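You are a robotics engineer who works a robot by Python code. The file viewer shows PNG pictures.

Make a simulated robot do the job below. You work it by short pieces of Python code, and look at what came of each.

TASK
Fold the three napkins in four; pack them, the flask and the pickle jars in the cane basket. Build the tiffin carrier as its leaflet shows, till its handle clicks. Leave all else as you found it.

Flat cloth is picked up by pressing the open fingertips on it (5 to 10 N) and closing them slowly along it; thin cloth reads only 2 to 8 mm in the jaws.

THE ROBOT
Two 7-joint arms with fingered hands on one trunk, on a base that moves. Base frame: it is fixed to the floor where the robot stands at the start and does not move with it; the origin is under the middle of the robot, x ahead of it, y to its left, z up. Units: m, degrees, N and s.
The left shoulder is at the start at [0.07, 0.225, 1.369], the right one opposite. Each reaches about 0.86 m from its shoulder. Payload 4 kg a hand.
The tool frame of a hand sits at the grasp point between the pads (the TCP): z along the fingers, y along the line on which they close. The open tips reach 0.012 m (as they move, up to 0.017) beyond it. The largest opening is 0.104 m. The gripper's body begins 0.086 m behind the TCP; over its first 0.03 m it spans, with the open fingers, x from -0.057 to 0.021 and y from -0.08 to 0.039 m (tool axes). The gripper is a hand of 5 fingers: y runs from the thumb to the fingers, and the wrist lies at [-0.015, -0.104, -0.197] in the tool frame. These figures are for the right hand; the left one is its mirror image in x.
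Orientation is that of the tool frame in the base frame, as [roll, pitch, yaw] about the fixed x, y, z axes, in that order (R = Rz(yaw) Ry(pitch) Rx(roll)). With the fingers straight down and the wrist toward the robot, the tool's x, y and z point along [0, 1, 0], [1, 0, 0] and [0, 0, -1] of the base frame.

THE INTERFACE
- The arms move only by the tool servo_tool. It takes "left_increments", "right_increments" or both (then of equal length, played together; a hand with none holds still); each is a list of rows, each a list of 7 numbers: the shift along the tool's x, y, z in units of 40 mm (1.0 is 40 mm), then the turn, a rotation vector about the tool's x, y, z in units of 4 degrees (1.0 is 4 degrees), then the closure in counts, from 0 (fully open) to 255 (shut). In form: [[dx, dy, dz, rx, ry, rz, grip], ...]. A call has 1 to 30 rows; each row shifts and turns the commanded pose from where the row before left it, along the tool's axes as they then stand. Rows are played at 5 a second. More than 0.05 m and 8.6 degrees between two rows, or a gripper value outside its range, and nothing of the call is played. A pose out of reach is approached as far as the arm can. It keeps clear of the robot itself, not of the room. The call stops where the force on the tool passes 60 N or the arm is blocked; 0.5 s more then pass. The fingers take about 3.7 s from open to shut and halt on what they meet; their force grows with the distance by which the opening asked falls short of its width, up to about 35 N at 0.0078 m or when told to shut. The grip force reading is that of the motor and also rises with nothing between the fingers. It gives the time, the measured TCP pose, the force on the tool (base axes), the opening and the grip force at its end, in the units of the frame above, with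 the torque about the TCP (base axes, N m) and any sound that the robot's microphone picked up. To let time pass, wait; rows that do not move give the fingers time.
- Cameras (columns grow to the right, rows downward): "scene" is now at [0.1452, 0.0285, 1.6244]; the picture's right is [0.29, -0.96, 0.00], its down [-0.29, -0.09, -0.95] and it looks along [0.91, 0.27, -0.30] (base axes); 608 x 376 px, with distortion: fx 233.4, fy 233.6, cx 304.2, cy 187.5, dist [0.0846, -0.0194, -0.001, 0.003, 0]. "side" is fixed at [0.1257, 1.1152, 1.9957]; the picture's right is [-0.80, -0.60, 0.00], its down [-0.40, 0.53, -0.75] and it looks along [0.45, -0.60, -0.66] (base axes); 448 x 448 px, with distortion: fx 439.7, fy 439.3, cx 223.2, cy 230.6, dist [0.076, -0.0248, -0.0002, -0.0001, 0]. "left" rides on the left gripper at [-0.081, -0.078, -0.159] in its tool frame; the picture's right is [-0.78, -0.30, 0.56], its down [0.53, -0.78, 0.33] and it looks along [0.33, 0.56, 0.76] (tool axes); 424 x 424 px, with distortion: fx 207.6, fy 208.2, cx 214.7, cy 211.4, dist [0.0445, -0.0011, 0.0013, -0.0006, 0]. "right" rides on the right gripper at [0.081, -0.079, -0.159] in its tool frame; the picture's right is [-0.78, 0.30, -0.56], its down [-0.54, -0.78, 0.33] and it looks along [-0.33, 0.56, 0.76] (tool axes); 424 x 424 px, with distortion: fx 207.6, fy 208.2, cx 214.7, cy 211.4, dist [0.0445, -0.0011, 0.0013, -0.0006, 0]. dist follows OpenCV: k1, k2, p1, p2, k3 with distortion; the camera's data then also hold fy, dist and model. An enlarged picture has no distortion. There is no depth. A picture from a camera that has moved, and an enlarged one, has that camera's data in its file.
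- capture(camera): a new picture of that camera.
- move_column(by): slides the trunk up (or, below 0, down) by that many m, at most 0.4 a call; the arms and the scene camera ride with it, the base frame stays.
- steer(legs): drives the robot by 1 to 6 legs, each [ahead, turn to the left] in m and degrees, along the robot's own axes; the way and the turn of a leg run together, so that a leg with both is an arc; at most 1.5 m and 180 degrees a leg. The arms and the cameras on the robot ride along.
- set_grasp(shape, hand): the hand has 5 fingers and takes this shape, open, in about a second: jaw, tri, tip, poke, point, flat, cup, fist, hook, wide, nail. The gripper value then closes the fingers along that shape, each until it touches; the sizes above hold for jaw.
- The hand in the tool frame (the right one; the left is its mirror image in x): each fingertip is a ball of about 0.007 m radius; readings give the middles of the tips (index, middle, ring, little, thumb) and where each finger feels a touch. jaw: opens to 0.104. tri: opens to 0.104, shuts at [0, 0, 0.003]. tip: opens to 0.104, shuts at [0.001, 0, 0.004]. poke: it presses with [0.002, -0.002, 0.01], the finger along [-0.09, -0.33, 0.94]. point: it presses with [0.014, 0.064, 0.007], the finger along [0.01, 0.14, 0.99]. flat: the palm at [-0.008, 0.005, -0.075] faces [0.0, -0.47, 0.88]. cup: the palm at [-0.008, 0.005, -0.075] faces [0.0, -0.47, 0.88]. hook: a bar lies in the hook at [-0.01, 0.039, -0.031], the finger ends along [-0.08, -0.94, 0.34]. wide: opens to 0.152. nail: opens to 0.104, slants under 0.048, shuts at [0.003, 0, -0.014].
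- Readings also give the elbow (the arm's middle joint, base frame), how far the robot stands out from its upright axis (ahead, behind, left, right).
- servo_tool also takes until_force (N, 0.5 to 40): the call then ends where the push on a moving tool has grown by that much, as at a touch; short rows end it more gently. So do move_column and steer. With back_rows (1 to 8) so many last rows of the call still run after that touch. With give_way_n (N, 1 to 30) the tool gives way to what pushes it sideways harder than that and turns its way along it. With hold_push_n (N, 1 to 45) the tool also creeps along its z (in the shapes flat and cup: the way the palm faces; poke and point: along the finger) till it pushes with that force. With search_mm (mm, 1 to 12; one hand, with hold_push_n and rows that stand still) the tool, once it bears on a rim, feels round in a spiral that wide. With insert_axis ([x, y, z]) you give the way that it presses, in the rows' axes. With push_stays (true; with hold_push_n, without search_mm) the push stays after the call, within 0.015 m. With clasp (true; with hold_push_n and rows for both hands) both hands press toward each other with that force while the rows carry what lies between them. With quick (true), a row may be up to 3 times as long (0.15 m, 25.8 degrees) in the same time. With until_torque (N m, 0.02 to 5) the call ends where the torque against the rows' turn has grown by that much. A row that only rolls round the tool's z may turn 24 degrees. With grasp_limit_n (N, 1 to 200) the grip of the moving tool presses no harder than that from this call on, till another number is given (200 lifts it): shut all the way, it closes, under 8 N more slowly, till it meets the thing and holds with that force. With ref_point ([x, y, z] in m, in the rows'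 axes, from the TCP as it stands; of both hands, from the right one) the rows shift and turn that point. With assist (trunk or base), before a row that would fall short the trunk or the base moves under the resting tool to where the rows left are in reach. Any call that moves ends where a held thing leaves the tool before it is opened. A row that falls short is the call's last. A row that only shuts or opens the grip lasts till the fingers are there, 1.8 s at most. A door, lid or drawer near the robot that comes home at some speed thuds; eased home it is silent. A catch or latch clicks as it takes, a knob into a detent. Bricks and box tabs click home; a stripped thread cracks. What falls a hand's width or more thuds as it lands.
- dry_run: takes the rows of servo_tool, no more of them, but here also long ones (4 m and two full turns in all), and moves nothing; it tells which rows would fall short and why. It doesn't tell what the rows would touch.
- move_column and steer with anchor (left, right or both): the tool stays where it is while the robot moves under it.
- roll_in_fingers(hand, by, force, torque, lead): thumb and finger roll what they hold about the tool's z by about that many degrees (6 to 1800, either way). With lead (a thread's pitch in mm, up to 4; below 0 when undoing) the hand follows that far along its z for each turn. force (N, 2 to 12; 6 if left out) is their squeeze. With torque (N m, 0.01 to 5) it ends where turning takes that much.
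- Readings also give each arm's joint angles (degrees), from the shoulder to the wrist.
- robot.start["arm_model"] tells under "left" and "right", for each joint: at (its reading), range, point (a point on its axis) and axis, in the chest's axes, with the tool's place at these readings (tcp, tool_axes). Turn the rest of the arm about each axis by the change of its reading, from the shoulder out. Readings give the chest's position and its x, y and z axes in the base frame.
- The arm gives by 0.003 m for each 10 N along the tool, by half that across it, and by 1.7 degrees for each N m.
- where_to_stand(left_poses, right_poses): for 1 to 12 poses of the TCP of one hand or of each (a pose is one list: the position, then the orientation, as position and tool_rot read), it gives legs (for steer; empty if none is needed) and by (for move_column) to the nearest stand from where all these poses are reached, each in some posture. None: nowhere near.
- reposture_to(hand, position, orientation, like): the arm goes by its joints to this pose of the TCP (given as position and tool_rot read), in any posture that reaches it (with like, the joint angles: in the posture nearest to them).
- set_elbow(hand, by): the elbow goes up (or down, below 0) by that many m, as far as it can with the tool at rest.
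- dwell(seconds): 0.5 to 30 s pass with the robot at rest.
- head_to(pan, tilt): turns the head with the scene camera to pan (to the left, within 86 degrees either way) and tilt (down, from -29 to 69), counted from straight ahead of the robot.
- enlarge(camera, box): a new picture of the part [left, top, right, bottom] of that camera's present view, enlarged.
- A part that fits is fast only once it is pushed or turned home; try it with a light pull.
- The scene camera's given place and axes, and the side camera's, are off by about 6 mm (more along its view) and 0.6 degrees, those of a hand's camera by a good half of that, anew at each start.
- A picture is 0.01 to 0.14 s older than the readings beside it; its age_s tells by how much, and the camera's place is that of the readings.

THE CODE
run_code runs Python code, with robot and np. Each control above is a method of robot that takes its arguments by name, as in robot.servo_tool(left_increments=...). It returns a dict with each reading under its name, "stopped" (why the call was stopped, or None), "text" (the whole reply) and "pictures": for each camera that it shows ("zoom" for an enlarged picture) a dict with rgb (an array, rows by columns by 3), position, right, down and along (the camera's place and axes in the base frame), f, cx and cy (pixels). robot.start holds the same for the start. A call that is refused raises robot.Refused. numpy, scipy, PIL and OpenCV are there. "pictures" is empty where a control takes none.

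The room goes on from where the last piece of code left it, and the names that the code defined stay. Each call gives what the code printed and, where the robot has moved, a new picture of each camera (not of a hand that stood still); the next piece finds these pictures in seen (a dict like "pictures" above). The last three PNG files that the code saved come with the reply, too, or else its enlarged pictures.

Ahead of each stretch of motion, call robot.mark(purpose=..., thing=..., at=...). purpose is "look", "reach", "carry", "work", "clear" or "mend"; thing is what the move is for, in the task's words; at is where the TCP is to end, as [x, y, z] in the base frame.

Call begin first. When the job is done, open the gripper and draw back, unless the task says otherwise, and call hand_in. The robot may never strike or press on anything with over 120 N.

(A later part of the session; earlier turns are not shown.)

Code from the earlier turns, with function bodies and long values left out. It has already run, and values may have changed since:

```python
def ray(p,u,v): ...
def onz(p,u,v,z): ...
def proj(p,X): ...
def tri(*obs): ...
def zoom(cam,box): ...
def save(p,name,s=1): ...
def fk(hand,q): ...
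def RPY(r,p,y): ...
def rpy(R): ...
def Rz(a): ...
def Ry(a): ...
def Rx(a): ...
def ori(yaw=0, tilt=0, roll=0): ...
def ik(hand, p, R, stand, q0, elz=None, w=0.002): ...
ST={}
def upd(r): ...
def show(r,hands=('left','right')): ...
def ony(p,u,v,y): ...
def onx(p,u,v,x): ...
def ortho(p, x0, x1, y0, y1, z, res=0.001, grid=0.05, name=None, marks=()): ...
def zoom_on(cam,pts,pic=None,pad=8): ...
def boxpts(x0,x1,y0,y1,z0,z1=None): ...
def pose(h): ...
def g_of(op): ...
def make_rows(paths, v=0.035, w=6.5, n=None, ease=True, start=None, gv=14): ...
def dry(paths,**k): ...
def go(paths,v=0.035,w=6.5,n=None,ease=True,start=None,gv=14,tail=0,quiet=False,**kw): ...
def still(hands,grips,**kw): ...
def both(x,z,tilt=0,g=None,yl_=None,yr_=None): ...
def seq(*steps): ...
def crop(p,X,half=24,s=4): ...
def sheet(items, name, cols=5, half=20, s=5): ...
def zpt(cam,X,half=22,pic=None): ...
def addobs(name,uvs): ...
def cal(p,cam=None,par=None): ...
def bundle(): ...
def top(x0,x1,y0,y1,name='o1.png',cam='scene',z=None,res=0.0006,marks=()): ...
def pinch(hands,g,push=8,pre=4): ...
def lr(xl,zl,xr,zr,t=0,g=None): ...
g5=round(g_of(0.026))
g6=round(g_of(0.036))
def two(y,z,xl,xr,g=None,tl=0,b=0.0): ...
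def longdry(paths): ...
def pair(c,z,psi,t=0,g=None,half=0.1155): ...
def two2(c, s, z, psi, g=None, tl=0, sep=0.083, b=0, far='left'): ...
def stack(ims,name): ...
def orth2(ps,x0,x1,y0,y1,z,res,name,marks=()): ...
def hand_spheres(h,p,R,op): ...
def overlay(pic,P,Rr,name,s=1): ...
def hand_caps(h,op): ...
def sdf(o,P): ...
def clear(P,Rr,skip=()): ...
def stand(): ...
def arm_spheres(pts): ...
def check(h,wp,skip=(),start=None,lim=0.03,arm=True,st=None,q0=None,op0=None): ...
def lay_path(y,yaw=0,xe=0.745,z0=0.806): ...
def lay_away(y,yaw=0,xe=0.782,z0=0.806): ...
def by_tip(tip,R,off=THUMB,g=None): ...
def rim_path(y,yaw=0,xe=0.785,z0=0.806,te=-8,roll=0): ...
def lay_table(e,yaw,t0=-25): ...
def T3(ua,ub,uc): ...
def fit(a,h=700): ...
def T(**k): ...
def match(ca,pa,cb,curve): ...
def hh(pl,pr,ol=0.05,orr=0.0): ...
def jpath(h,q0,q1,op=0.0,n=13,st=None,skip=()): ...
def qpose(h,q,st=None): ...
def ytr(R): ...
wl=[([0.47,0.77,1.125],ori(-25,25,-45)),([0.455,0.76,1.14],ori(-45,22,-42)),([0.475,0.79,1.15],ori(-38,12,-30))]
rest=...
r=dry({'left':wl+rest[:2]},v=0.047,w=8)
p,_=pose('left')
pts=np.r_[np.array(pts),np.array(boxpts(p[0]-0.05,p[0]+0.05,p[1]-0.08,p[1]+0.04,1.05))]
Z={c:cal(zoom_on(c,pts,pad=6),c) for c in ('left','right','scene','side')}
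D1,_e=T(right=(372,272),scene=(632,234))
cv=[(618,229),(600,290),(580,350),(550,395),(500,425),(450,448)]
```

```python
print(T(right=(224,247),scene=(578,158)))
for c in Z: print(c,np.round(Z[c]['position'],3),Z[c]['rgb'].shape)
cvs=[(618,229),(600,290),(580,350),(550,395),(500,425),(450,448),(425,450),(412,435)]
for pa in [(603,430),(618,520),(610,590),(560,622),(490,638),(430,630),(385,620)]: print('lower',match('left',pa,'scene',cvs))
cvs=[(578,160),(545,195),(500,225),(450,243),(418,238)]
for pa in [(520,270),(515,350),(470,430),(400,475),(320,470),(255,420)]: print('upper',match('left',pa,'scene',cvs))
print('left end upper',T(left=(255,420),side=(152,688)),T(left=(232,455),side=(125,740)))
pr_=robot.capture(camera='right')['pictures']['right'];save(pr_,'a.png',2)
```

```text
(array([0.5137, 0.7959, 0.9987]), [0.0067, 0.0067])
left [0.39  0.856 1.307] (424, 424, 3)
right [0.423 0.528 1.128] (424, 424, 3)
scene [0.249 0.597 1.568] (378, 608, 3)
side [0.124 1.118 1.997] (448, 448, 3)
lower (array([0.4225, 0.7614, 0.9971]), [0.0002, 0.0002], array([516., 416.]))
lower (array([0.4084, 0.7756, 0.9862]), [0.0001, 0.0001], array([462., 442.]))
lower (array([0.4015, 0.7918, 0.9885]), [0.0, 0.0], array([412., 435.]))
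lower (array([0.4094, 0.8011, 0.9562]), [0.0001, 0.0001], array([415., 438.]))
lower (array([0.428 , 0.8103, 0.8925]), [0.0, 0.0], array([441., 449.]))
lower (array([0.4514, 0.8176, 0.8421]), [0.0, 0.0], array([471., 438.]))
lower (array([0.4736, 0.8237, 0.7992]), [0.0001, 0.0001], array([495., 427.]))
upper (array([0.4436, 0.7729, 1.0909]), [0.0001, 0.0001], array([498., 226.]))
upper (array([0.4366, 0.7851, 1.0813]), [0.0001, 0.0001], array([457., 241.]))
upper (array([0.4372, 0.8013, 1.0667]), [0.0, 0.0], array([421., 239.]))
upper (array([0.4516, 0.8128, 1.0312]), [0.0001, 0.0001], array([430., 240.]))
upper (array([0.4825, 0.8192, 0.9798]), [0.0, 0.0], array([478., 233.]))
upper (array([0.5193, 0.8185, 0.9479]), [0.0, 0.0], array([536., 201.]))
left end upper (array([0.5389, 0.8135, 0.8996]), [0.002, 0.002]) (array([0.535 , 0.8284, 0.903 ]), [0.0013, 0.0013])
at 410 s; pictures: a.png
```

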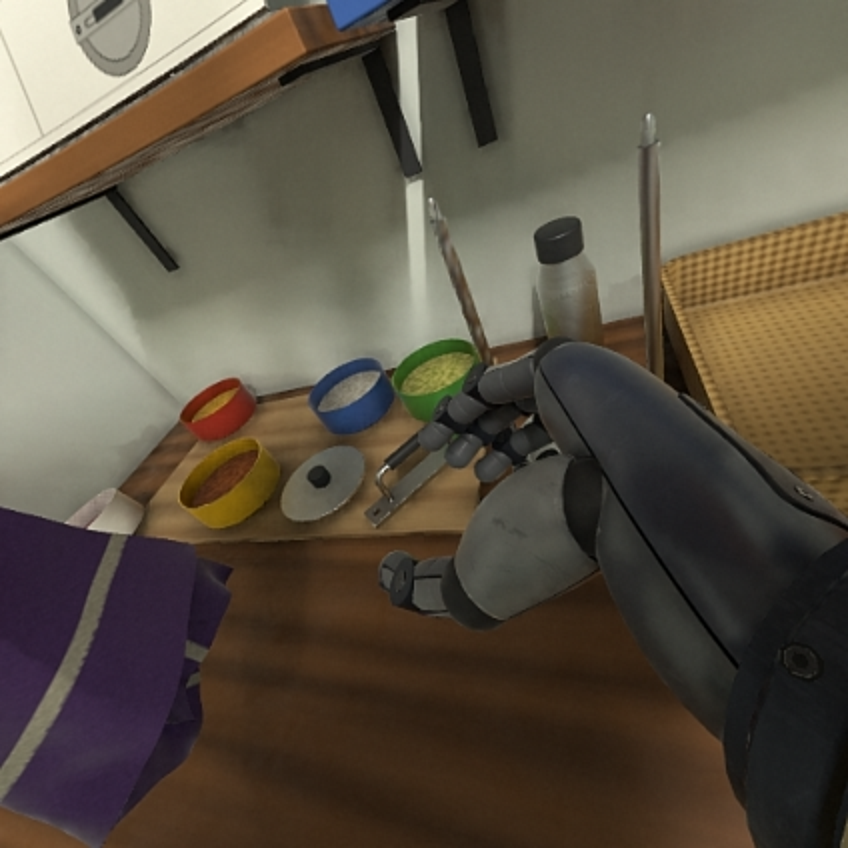

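```python
p,_=pose('left');pts2=np.r_[np.array(boxpts(p[0]-0.04,p[0]+0.04,p[1]-0.04,p[1]+0.04,p[2]-0.05)),np.array(boxpts(p[0]-0.04,p[0]+0.04,p[1]-0.04,p[1]+0.04,p[2]+0.03))]
Z2={c:cal(zoom_on(c,pts2,pad=2),c) for c in ('left','scene','side')}
save(Z2['left'],'a.png',2);save(Z2['scene'],'b.png',2);save(Z2['side'],'c.png',2)
print(ST['left_fingertips'])
```

```text
[[-0.007, 0.0033, 0.0048], [0.0114, 0.0024, 0.0044], [0.027, -0.0009, 0.0009], [0.0426, 0.0022, -0.012], [0.0022, -0.0005, 0.0031]]
at 410 s; pictures: a.png, b.png, c.png
```

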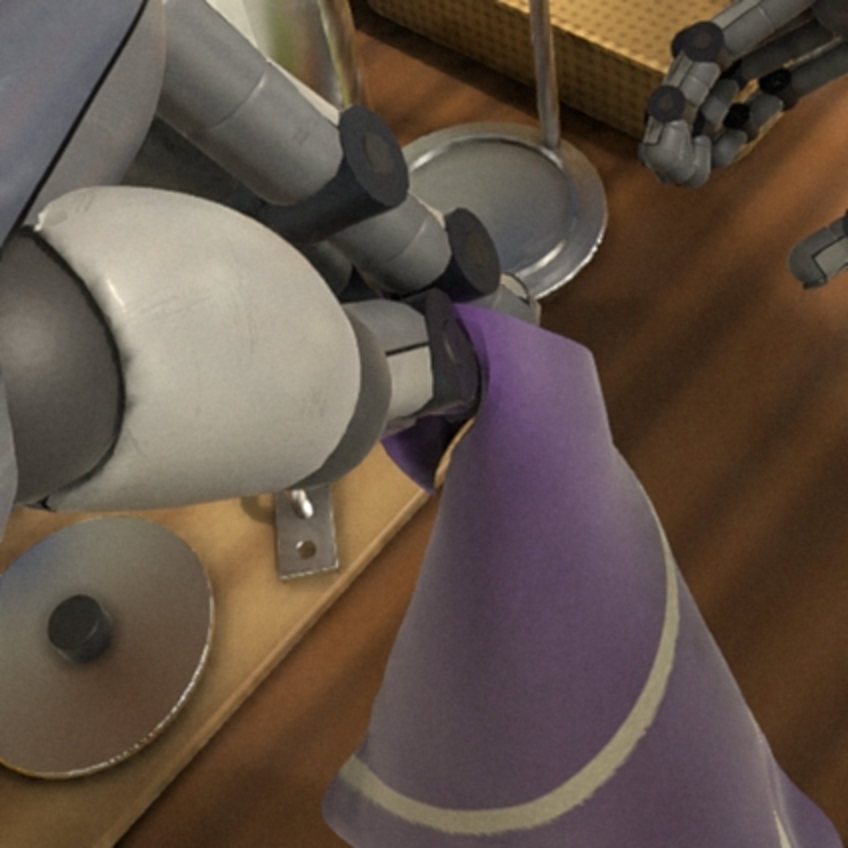

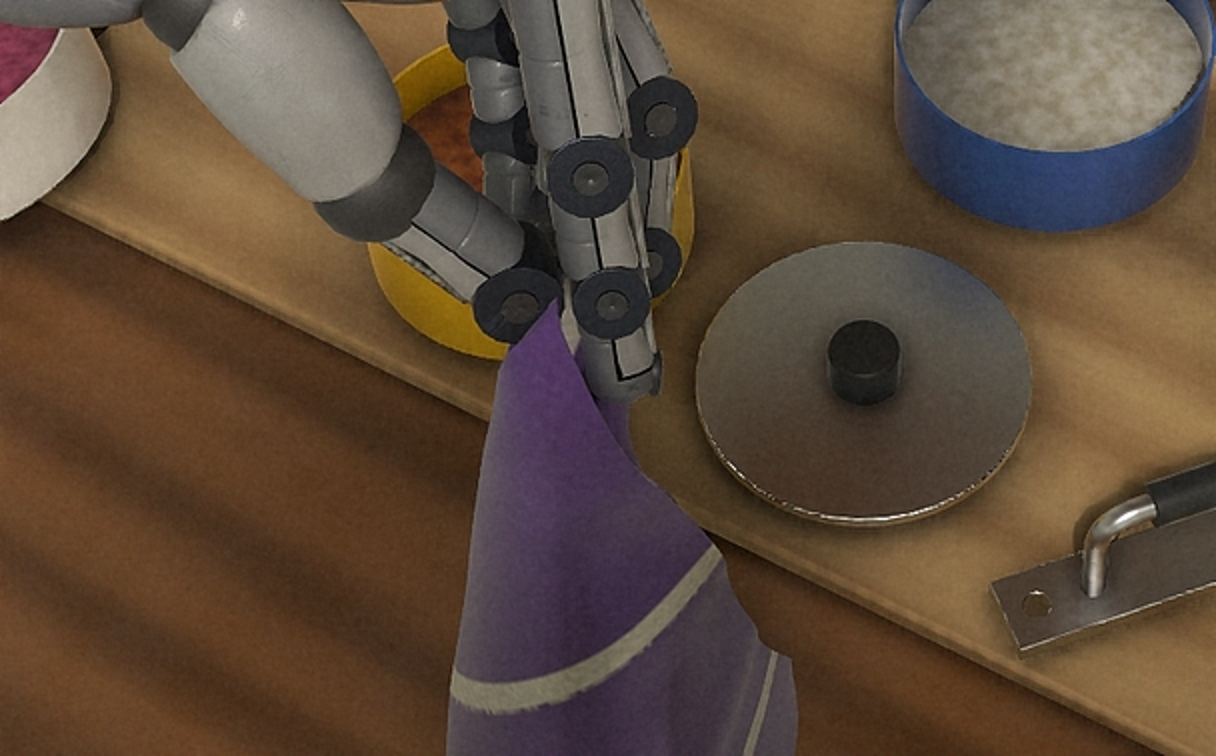

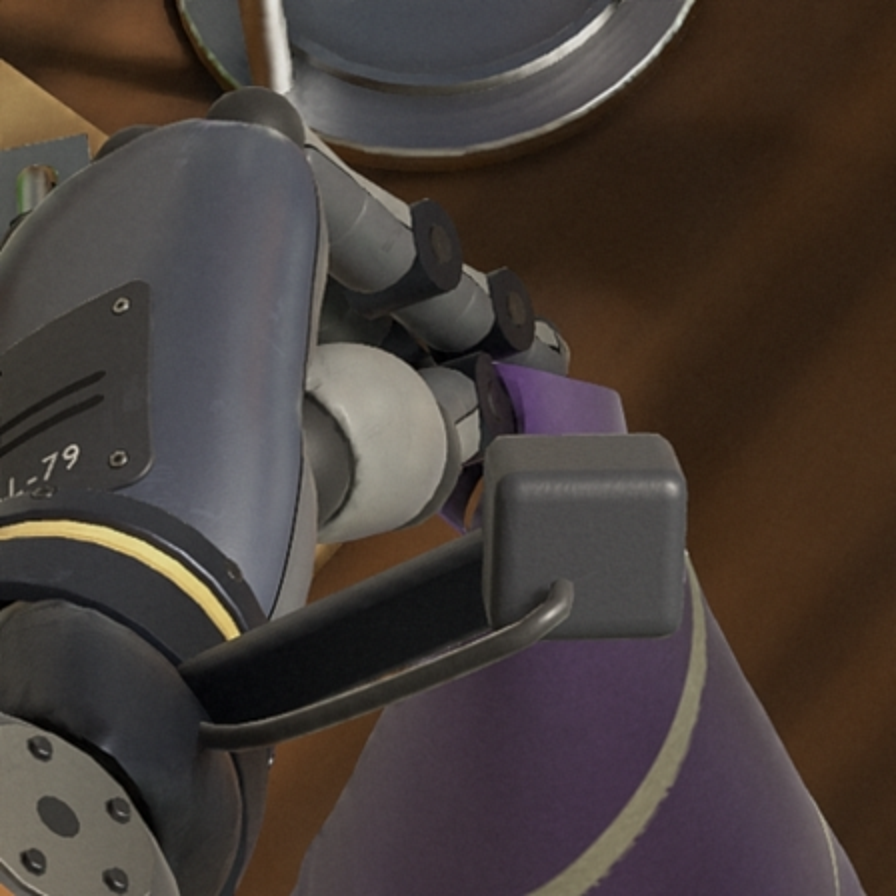

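```python
pl,Rl=pose('left')
for dpsi in (-47,-60,-75):
    Rn=Rz(dpsi);D=pl+Rn@(D1-pl);yaw=np.degrees(np.arctan2(0.37,0.93))+dpsi+90
    Rgr=ori(yaw,0,55);out=Rn@np.array([0.93,0.37,0]);pre=D+0.06*out+[0,0,0.03]
    wl=[(pl,Rz(dpsi*0.7)@Rl),(pl,Rn@Rl)];wr=[([0.54,0.64,1.0],ori(yaw/2,5,55),g6),(pre,Rgr,g6)]
    print(dpsi,yaw,D.round(3),hh(wl[1],wr[1],0,0.036));check('left',wl,lim=0.1);check('right',wr+[(D-0.02*out+[0,0,0.012],Rgr)],lim=0.08)
    longdry({'left':wl+[wl[1]],'right':wr+[(D-0.02*out+[0,0,0.012],Rgr)]})
```

```text
-47 64.69510946079689 [0.49  0.746 0.966] 0.122
{} ik miss 0.0 q [ 83.  30. -93.  81. 141. -82. -57.]
{'blue': (0.04, [0.544, 0.719, 0.996]), 'rodL': (0.051, [0.544, 0.719, 0.996]), 'rodR': (0.047, [0.544, 0.719, 0.996]), 'arm:blue': (0.038, [0.544, 0.719, 0.996]), 'arm:rodL': (0.053, [0.535, 0.731, 0.993]), 'arm:rodR': (0.044, [0.544, 0.719, 0.996])} ik miss 0.0 q [ 52.  41. -93.  97. -55.  17. 170.]
['every row is in reach']
-60 51.695109460796886 [0.48  0.744 0.966] 0.122
{'leaflet': (0.096, [0.475, 0.79, 1.15]), 'arm:leaflet': (0.096, [0.475, 0.79, 1.15])} ik miss 0.0 q [ 84.  23. -94.  74. 141. -93. -64.]
{'arm:blue': (0.079, [0.464, 0.756, 0.978])} ik miss 0.0 q [  61.   41. -110.  106.  -40.   -8.  165.]
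['every row is in reach']
-75 36.695109460796886 [0.468 0.744 0.966] 0.122
{'leaflet': (0.067, [0.475, 0.79, 1.15]), 'arm:leaflet': (0.067, [0.475, 0.79, 1.15])} ik miss 0.0 q [  84.   15.  -95.   67.  139. -104.  -73.]
{} ik miss 0.0 q [  53.   41. -106.  114.  -28.  -29.  153.]
['every row is in reach']
at 410 s; pictures: scene, side
```

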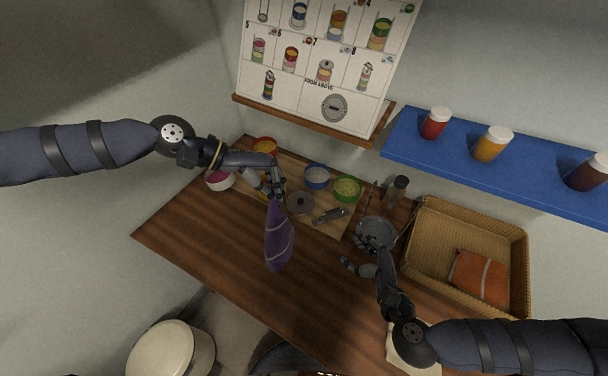

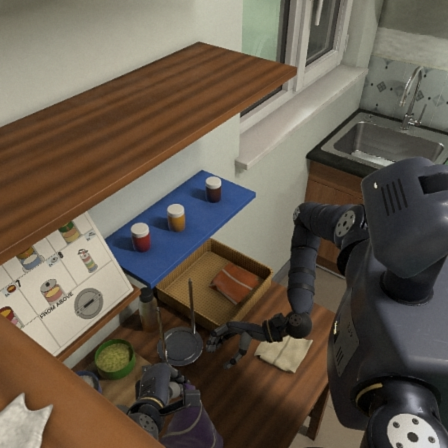

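```python
dpsi=-75;Rn=Rz(dpsi);pn=np.array([0.445,0.785,1.15]);D=pn+Rn@(D1-pl);yaw=36.7;out=Rn@np.array([0.93,0.37,0])
Rgr=ori(yaw-5,0,55);pre=D+0.085*out+[0,0,0.035]
wl=[((pl+pn)/2,Rz(dpsi*0.6)@Rl),(pn,Rn@Rl)];wr=[([0.51,0.63,0.997],ori(yaw/2,5,57),g6),(pre,Rgr,g6)]
check('left',wl,lim=0.1);check('right',wr,lim=0.08);print(hh(wl[1],wr[1],0,0.036))
r=dry({'left':wl,'right':wr},w=5)
if 'every row' in r['text']:
    robot.mark(purpose='reach',thing='second corner of the purple napkin',at=D.tolist())
    go({'left':wl,'right':wr},w=5,tail=4)
```

```text
{'leaflet': (0.097, [0.445, 0.785, 1.15]), 'arm:leaflet': (0.097, [0.445, 0.785, 1.15])} ik miss 0.0 q [  84.   20.  -95.   77.  139. -100.  -70.]
{} ik miss 0.0 q [  48.   59. -102.  123.  -35.  -25.  156.]
0.136
17 rows: every row is in reach
left fingertips at the last pose, as now bent (base frame): [[0.436, 0.783, 1.15], [0.452, 0.778, 1.141], [0.467, 0.776, 1.136], [0.485, 0.768, 1.14], [0.446, 0.784, 1.147]]
right fingertips at the last pose, as now bent (base frame): [[0.512, 0.695, 1.003], [0.517, 0.686, 0.989], [0.524, 0.675, 0.978], [0.535, 0.661, 0.973], [0.459, 0.657, 0.999]]
t 414.1 stopped: None | base [0.1346, 0.5383, 29.1] chest z 1.3698
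  left [0.4454, 0.7844, 1.15] [167.6, 29.9, -23.0] F [1.8, 0.0, -0.1] M [0.1, 0.15, -0.15] open 0.0 gf 35.1 q [83.8, 20.2, -94.7, 77.1, 138.7, -100.2, -69.8] el [0.312, 1.006, 1.334]
  right [0.4888, 0.6717, 1.0007] [-180.0, -54.9, 121.4] F [-1.3, -0.6, -1.2] M [0.16, -0.12, -0.12] open 0.0365 gf 0.0 q [41.1, 59.8, -93.9, 123.5, -30.1, -23.5, 148.9] el [0.543, 0.195, 1.231]
  * left_mean force [1.85, -0.15, -0.09]
  * right_mean force [-1.48, -0.66, -1.79]
  * left joints allow a turn about the tool's z of [50.0, -220.0]
  * right joints allow a turn about the tool's z of [180.0, -10.0]
  * stops so far 2
at 414 s; pictures: scene, right, left, side
```

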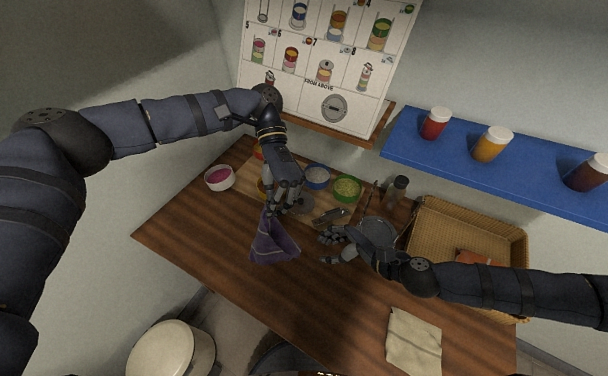

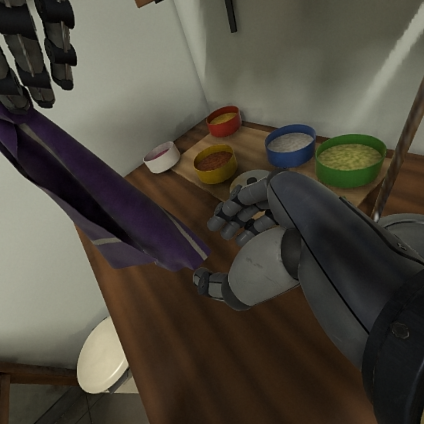

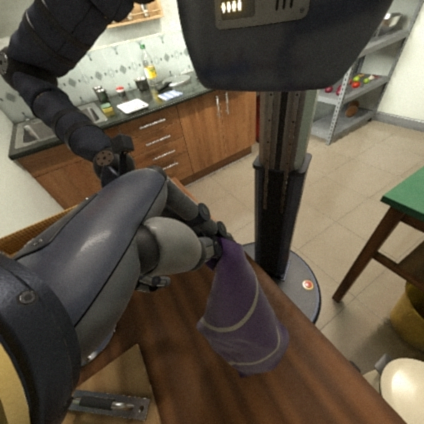

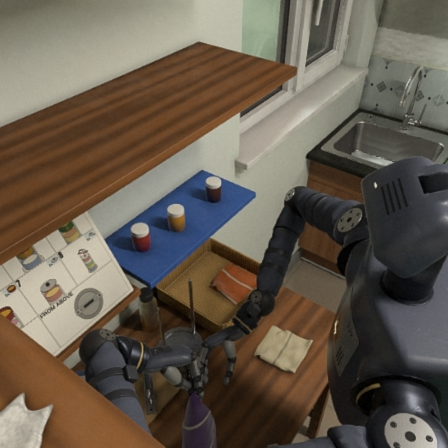

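```python
robot.dwell(seconds=2)
pts=np.r_[np.array(boxpts(0.38,0.52,0.72,0.84,0.82)),np.array(boxpts(0.40,0.49,0.73,0.82,1.06))]
Z={c:cal(zoom_on(c,pts,pad=2),c) for c in ('right','scene','side','left')}
save(Z['right'],'a.png',2);save(Z['scene'],'b.png',2);save(np.hstack([fit(Z['left']['rgb'],848),fit(Z['side']['rgb'],848)]),'c.png')
for c in Z: print(c,(2*proj(Z[c],[D])).round())
```

```text
right [[459. 494.]]
scene [[660. 412.]]
side [[619. 515.]]
left [[381. 268.]]
at 416 s; pictures: scene, side, a.png, b.png, c.png
```

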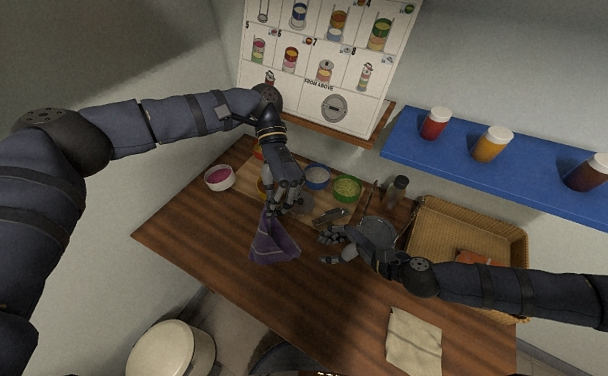

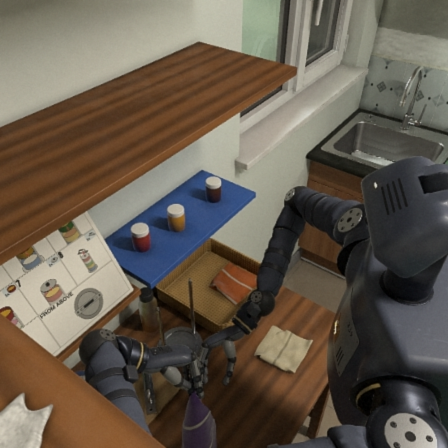

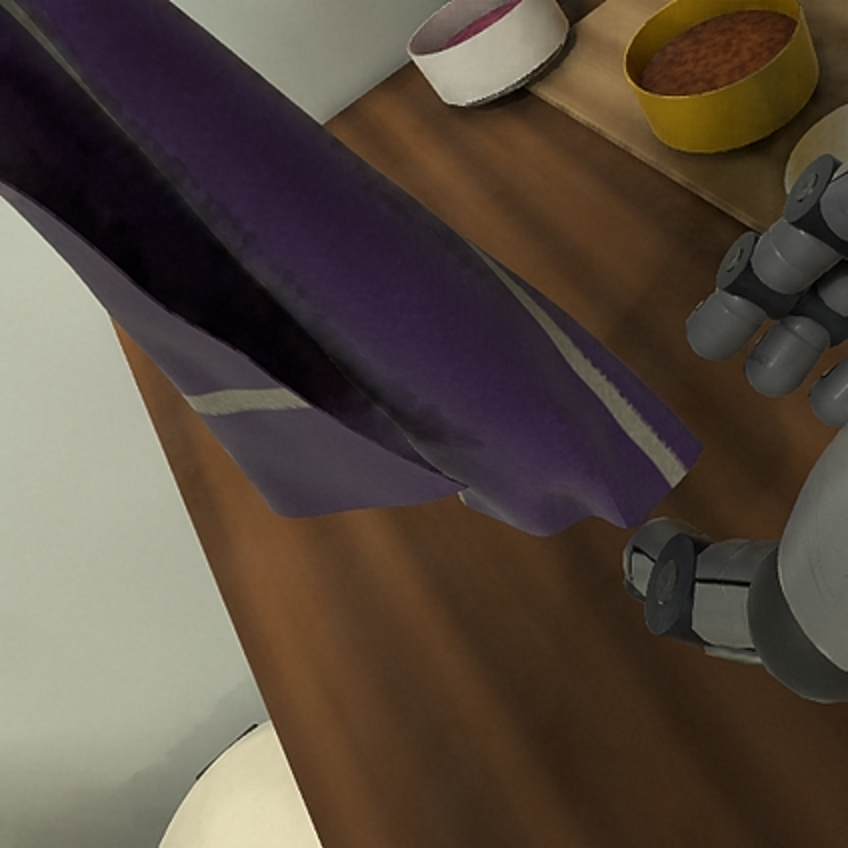

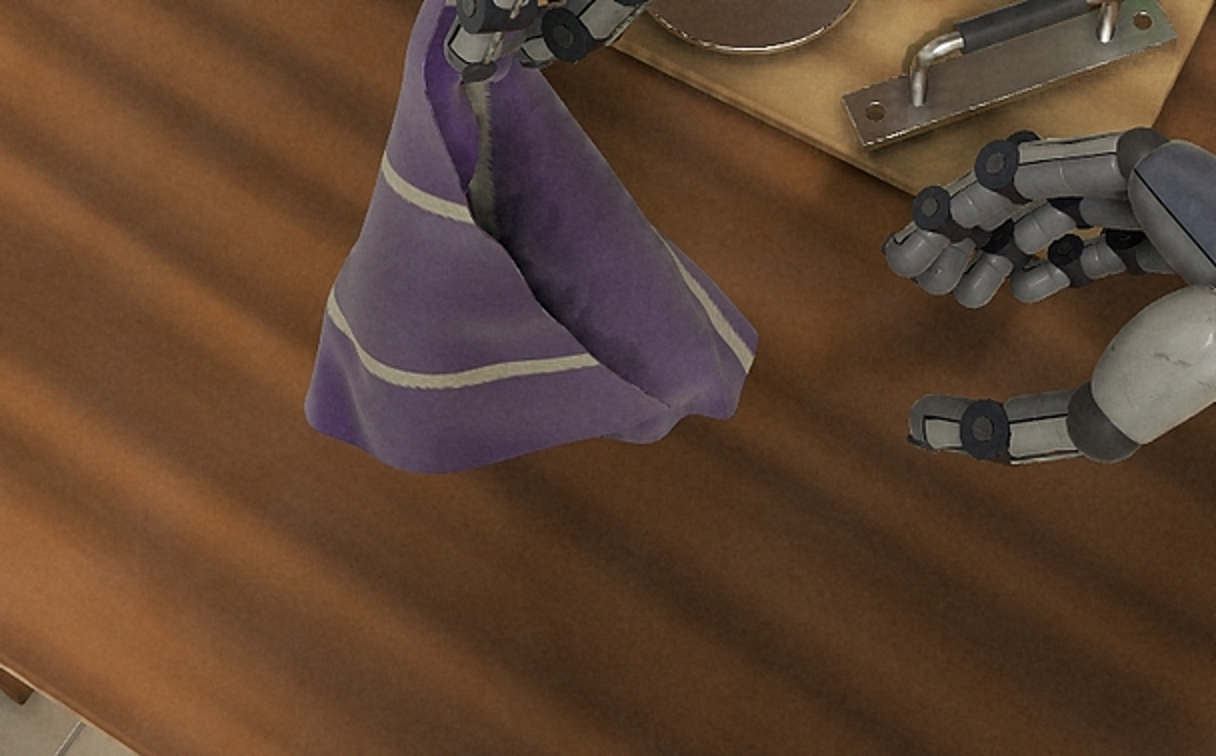

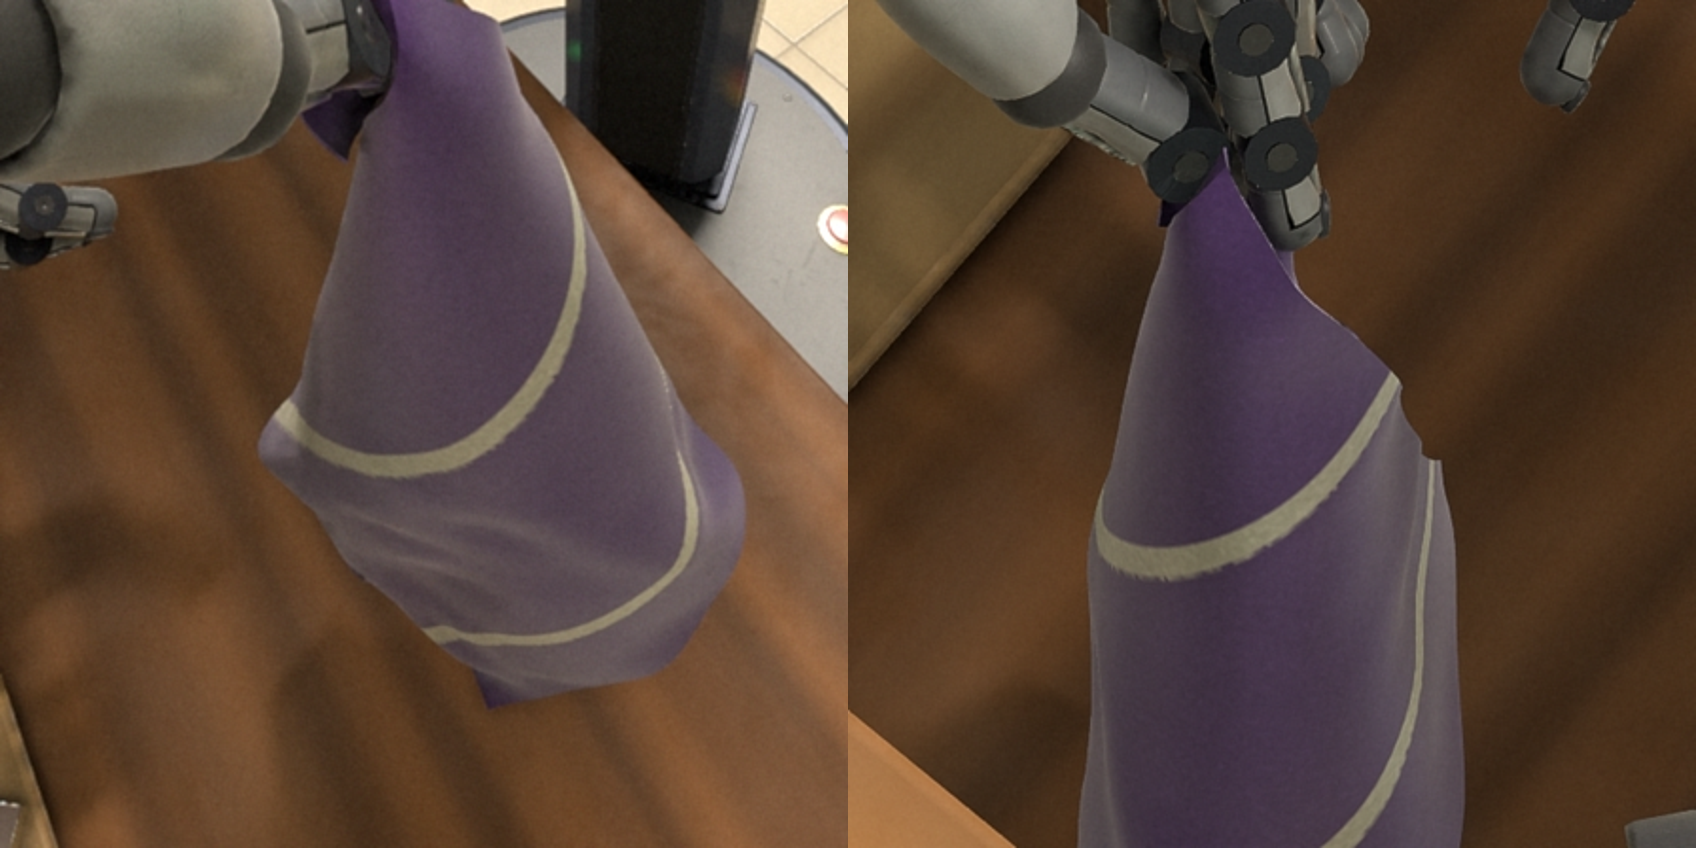

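```python
D1n=T(right=(466,489),scene=(672,408));print('D1',D1n)
print('st3',T(right=(305,399),scene=(594,359)))
cv=[(672,408),(600,436),(520,458),(440,473),(400,468),(360,447),(310,425)]
for pa in [(430,498),(380,507),(330,513),(285,517)]: print('edge',match('right',pa,'scene',cv))
cv=[(594,359),(530,366),(470,378),(420,381),(380,370),(335,310)]
for pa in [(260,399),(220,402),(195,404)]: print('stripe',match('right',pa,'scene',cv))
print('behind',T(right=(540,535),scene=(650,443)),T(right=(625,527),scene=(730,418)),T(right=(703,445),scene=(757,335)))
cv=[(485,100),(485,200),(505,240),(540,300),(580,345)]
for pa in [(60,50),(170,180),(270,290),(380,400)]: print('fold behind',match('right',pa,'scene',cv))
```

```text
D1 (array([0.4401, 0.7366, 0.9688]), [0.0002, 0.0002])
st3 (array([0.4282, 0.7542, 1.0111]), [0.0004, 0.0004])
edge (array([0.4316, 0.743 , 0.9688]), [0.0, 0.0], array([640., 421.]))
edge (array([0.42  , 0.752 , 0.9697]), [0.0, 0.0], array([594., 438.]))
edge (array([0.4073, 0.7661, 0.9669]), [0.0, 0.0], array([534., 454.]))
edge (array([0.3919, 0.7909, 0.9547]), [0.0, 0.0], array([443., 472.]))
stripe (array([0.4205, 0.7619, 1.014 ]), [0.0, 0.0], array([556., 363.]))
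stripe (array([0.4109, 0.7759, 1.011 ]), [0.0, 0.0], array([499., 372.]))
stripe (array([0.405 , 0.7833, 1.0102]), [0.0, 0.0], array([467., 378.]))
behind (array([0.4427, 0.7488, 0.9173]), [0.0003, 0.0003]) (array([0.4637, 0.7303, 0.9152]), [0.0002, 0.0002]) (array([0.4991, 0.7399, 0.9037]), [0.0013, 0.0013])
fold behind (array([0.4434, 0.7923, 1.092 ]), [0.0, 0.0], array([485., 124.]))
fold behind (array([0.4392, 0.7942, 1.0558]), [0.0002, 0.0002], array([485., 197.]))
fold behind (array([0.4376, 0.7849, 1.0221]), [0.0001, 0.0001], array([521., 267.]))
fold behind (array([0.4381, 0.7681, 0.9848]), [0.0001, 0.0001], array([579., 343.]))
at 416 s; pictures: none, as the robot has not moved
```

```python
n=np.array([0.62,0.78,0]);e=np.array([-0.78,0.62,0]);Rgr=ori(42,0,57)
pp=np.array([0.4235,0.7527,0.985]);tg=pp-0.0105*n-0.002*Rgr[:,2]
wr=[(tg-0.04*e+[0,0,0.012],Rgr,g5),(tg,Rgr,g5)]
print(tg.round(4),hh(pose('left'),wr[1],0,0.026));check('right',wr,lim=0.08)
r=dry({'right':wr},v=0.018)
if 'every row' in r['text']:
    robot.mark(purpose='reach',thing='second corner of the purple napkin',at=tg.tolist())
    go({'right':wr},v=0.018,quiet=True)
    z0=zoom('right',[110,190,270,350])
    r=still('right',[255,255]);print(r['right_fingertips'])
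    z1=zoom('right',[110,190,270,350]);z2=zoom_on('scene',pts,pad=2)
    save(z0,'a.png',2);save(z1,'b.png',2);save(z2,'c.png',2)
```

```text
[0.4181 0.7433 0.9861] 0.093
{} ik miss 0.0 q [  45.   44. -100.  117.  -26.  -24.  144.]
8 rows: every row is in reach
right fingertips at the last pose, as now bent (base frame): [[0.432, 0.765, 0.989], [0.439, 0.758, 0.975], [0.447, 0.75, 0.962], [0.46, 0.738, 0.957], [0.397, 0.728, 0.985]]
t 420.4 stopped: None | base [0.1346, 0.5383, 29.1] chest z 1.3694
  right [0.4179, 0.7431, 0.9863] [-179.8, -57.0, 132.0] F [-2.1, 0.0, -1.5] M [0.26, -0.03, -0.27] open 0.0 gf 34.4 q [45.1, 44.3, -99.8, 117.5, -25.3, -23.3, 143.0] el [0.563, 0.273, 1.19]
  * left_mean force [1.9, -0.17, -0.02]
  * right_mean force [-1.57, 0.04, -1.76]
  * right joints allow a turn about the tool's z of [180.0, -360.0]
  * stops so far 2
[[0.0061, 0.0018, 0.0039], [-0.012, 0.0033, 0.0039], [-0.0271, 0.0002, -0.0004], [-0.0416, 0.0012, -0.0133], [-0.0013, -0.0017, 0.0021]]
at 421 s; pictures: scene, right, side, a.png, b.png, c.png
```

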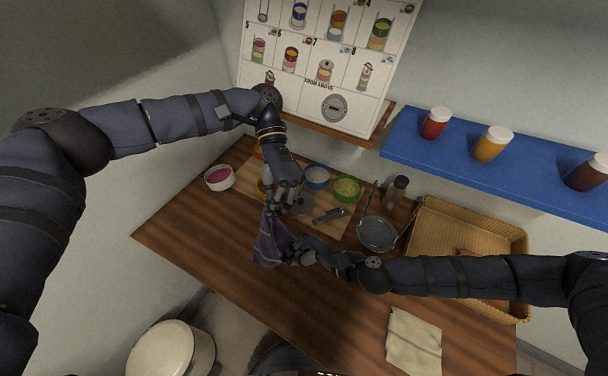

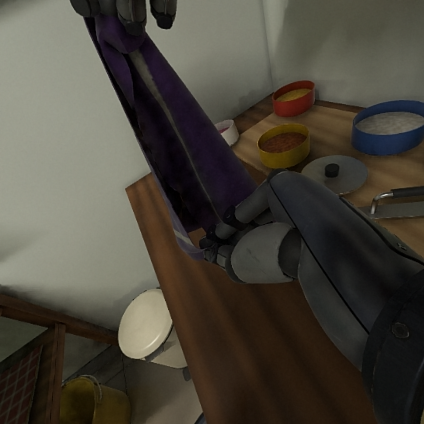

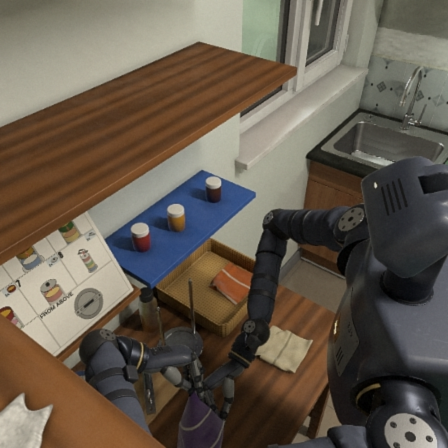

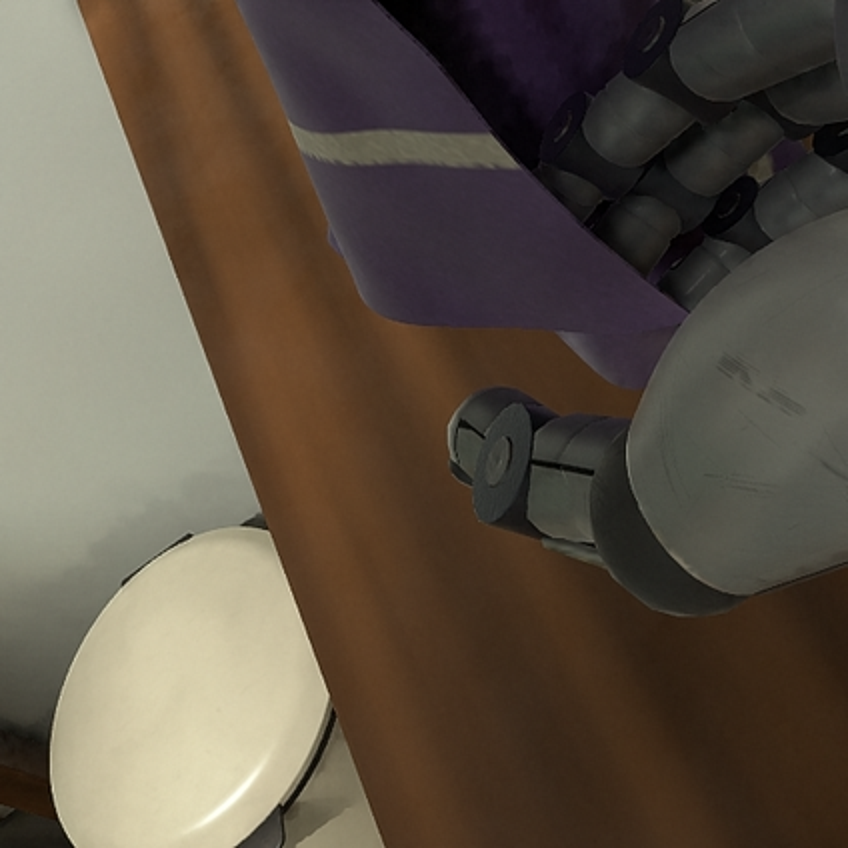

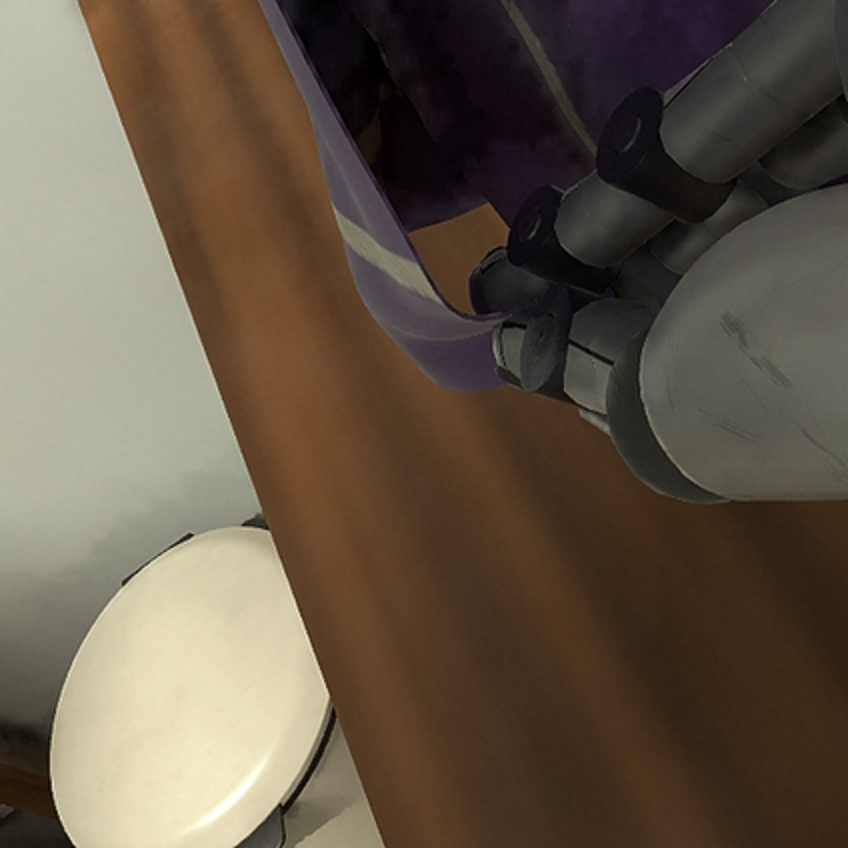

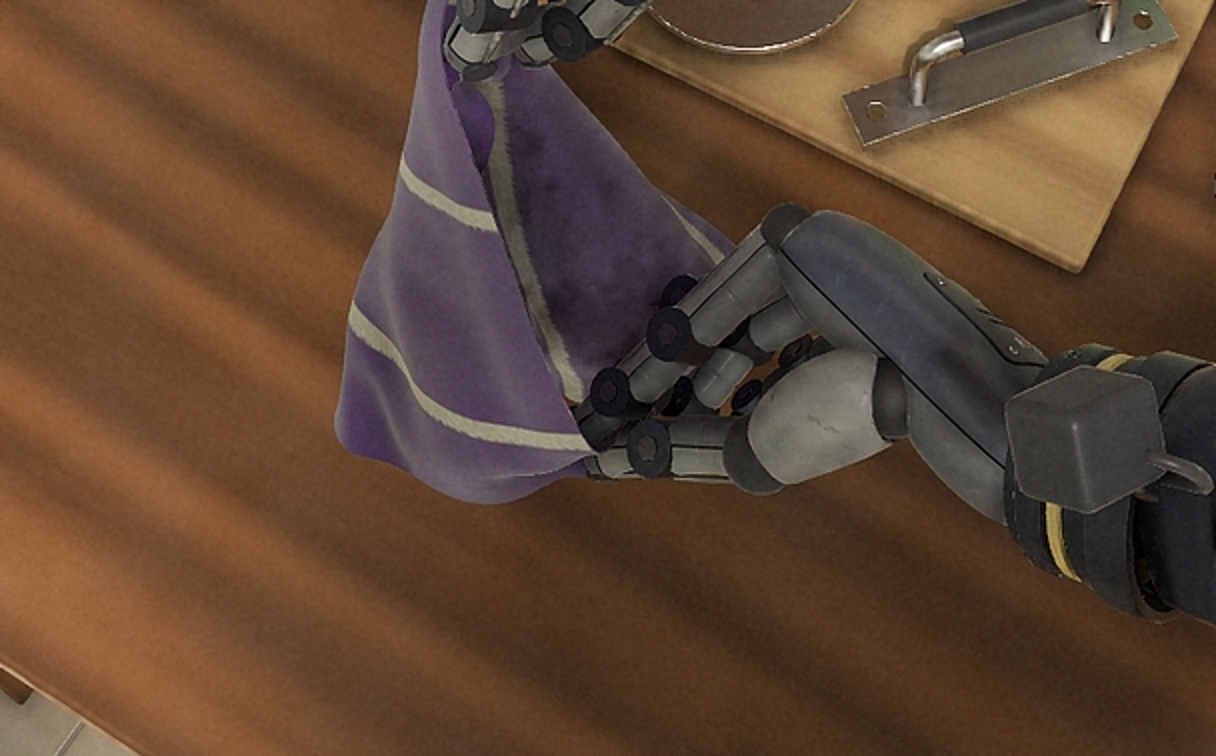

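```python
def hold2(c,z,psi,t,half,g=None,rl=15,rr=5):
    d=np.array([-np.sin(np.radians(psi)),np.cos(np.radians(psi))]);c=np.array(c)
    return {'left':([*(c+half*d),z],ori(psi,t,-rl),g),'right':([*(c-half*d),z],ori(psi,t,rr),g)}
end=hold2((0.435,0.775),1.085,10,12,0.096)
wl=[([0.445,0.81,1.145],ori(-80,12,-28)),([0.435,0.85,1.12],ori(-35,12,-22)),end['left']]
wr=[([0.415,0.712,1.005],ori(35,3,48)),([0.43,0.685,1.05],ori(22,8,27)),end['right']]
for a,b in zip(wl,wr): print(hh(a,b,0),np.linalg.norm(np.array(a[0])-b[0]).round(3))
check('left',wl,lim=0.1);check('right',wr,lim=0.08)
r=dry({'left':wl,'right':wr})
more=[hold2((0.40,0.769),1.05,10,5,0.1),hold2((0.57,0.80),0.905,10,0,0.1),hold2((0.43,0.775),0.825,10,30,0.1)]
r2=longdry({'left':wl+[m['left'] for m in more],'right':wr+[m['right'] for m in more]})
```

```text
0.118 0.174
0.141 0.179
0.034 0.192
{} ik miss 0.0 q [ 63.  72. -92. 140.  20. -45.  81.]
{} ik miss 0.0008 q [   6.    2.  -61.  136.  -46. -114.   54.]
22 rows: every row is in reach
left fingertips at the last pose, as now bent (base frame): [[0.425, 0.862, 1.084], [0.422, 0.882, 1.077], [0.414, 0.895, 1.078], [0.411, 0.913, 1.087], [0.419, 0.871, 1.082]]
right fingertips at the last pose, as now bent (base frame): [[0.454, 0.688, 1.082], [0.457, 0.67, 1.08], [0.456, 0.653, 1.082], [0.458, 0.638, 1.094], [0.45, 0.68, 1.082]]
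['every row is in reach']
at 422 s; pictures: scene, side
```

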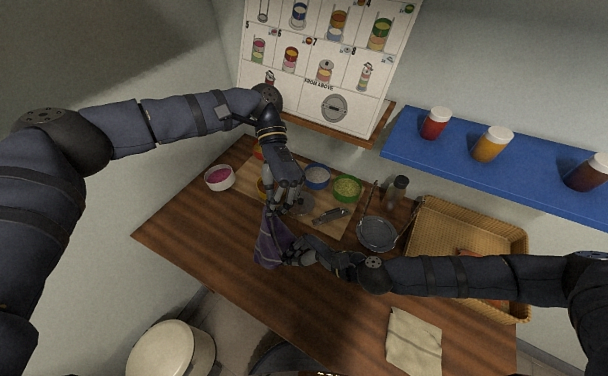

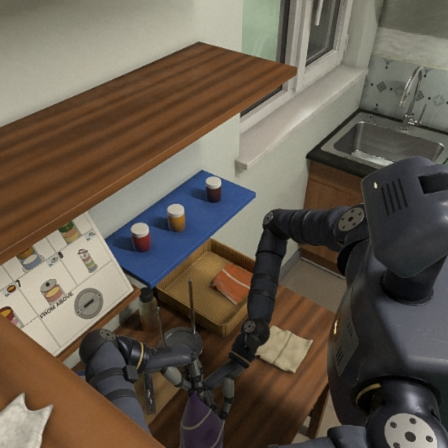

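```python
end=hold2((0.43,0.775),1.075,10,12,0.097,rl=18,rr=10)
wl[-1]=end['left'];wr[-1]=end['right'];print(hh(wl[-1],wr[-1],0))
r=dry({'left':wl,'right':wr})
if 'every row' in r['text']:
    robot.mark(purpose='mend',thing='purple napkin, to spread it by two corners',at=list(end['right'][0]))
    r=go({'left':wl,'right':wr},tail=3);print(r['left_fingertips'],r['right_fingertips'])
```

```text
0.058
21 rows: every row is in reach
left fingertips at the last pose, as now bent (base frame): [[0.42, 0.863, 1.074], [0.417, 0.883, 1.067], [0.409, 0.896, 1.066], [0.406, 0.914, 1.074], [0.414, 0.872, 1.072]]
right fingertips at the last pose, as now bent (base frame): [[0.449, 0.687, 1.073], [0.452, 0.669, 1.07], [0.451, 0.653, 1.07], [0.453, 0.637, 1.081], [0.445, 0.679, 1.072]]
t 427.8 stopped: None | base [0.1346, 0.5383, 29.1] chest z 1.3698
  left [0.4134, 0.8717, 1.0751] [167.8, 17.9, 99.8] F [0.1, -1.5, 0.8] M [0.2, 0.11, 0.28] open 0.0 gf 34.9 q [65.8, 73.4, -97.8, 138.4, 15.9, -38.9, 85.0] el [0.021, 1.09, 1.321]
  right [0.4466, 0.68, 1.0749] [167.9, -10.2, 99.9] F [-0.3, 0.3, -0.1] M [0.05, -0.01, 0.07] open 0.0 gf 35.3 q [87.4, 4.1, -120.6, 138.0, 39.0, -115.2, 161.1] el [0.595, 0.532, 1.345]
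  * left_mean force [0.25, -1.49, 0.98]
  * right_mean force [-1.03, 0.81, -0.13]
  * left joints allow a turn about the tool's z of [30.0, -110.0]
  * right joints allow a turn about the tool's z of [10.0, -20.0]
  * stops so far 2
[[-0.0075, 0.0053, 0.0055], [0.0129, 0.0025, 0.005], [0.027, -0.0009, 0.0009], [0.0426, 0.0022, -0.012], [0.0024, 0.0017, 0.0012]] [[0.0075, 0.0033, 0.005], [-0.0124, 0.0025, 0.005], [-0.0271, 0.0002, -0.0004], [-0.0416, 0.0012, -0.0133], [-0.0015, -0.0014, 0.0023]]
at 428 s; pictures: scene, right, left, side
```

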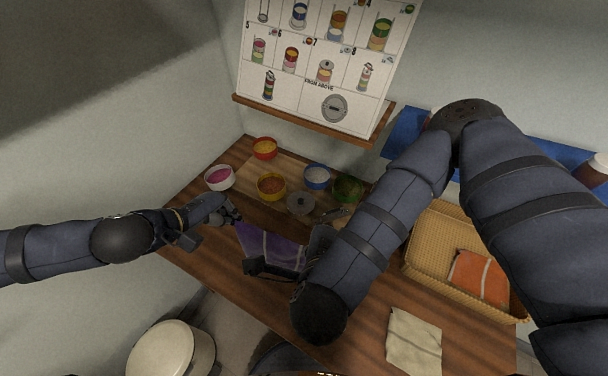

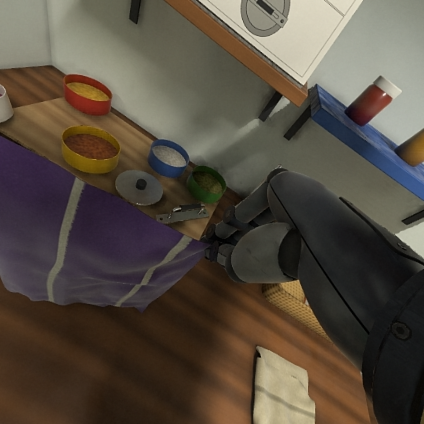

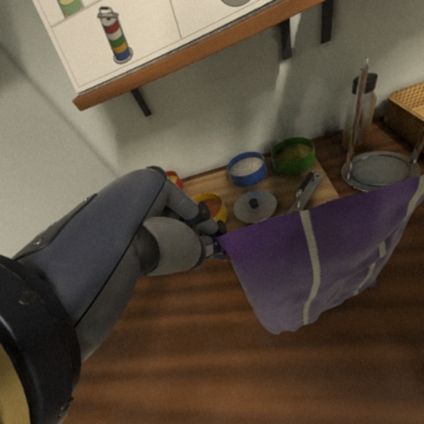

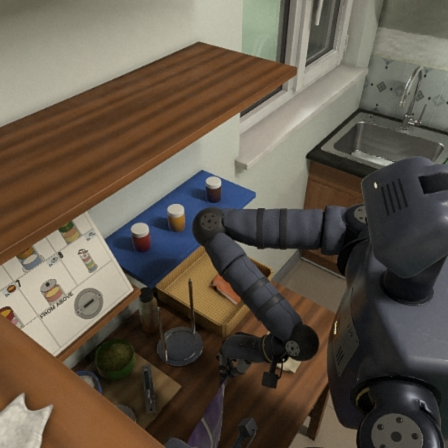

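```python
pts=np.r_[np.array(boxpts(0.38,0.49,0.63,0.92,0.82)),np.array(boxpts(0.40,0.46,0.66,0.90,1.08))]
Z={c:cal(zoom_on(c,pts,pad=2),c) for c in ('right','scene','side','left')}
save(Z['left'],'a.png',2);save(Z['scene'],'b.png',2);save(np.hstack([fit(Z['right']['rgb'],848),fit(Z['side']['rgb'],848)]),'c.png')
```

```text
at 430 s; pictures: a.png, b.png, c.png
```

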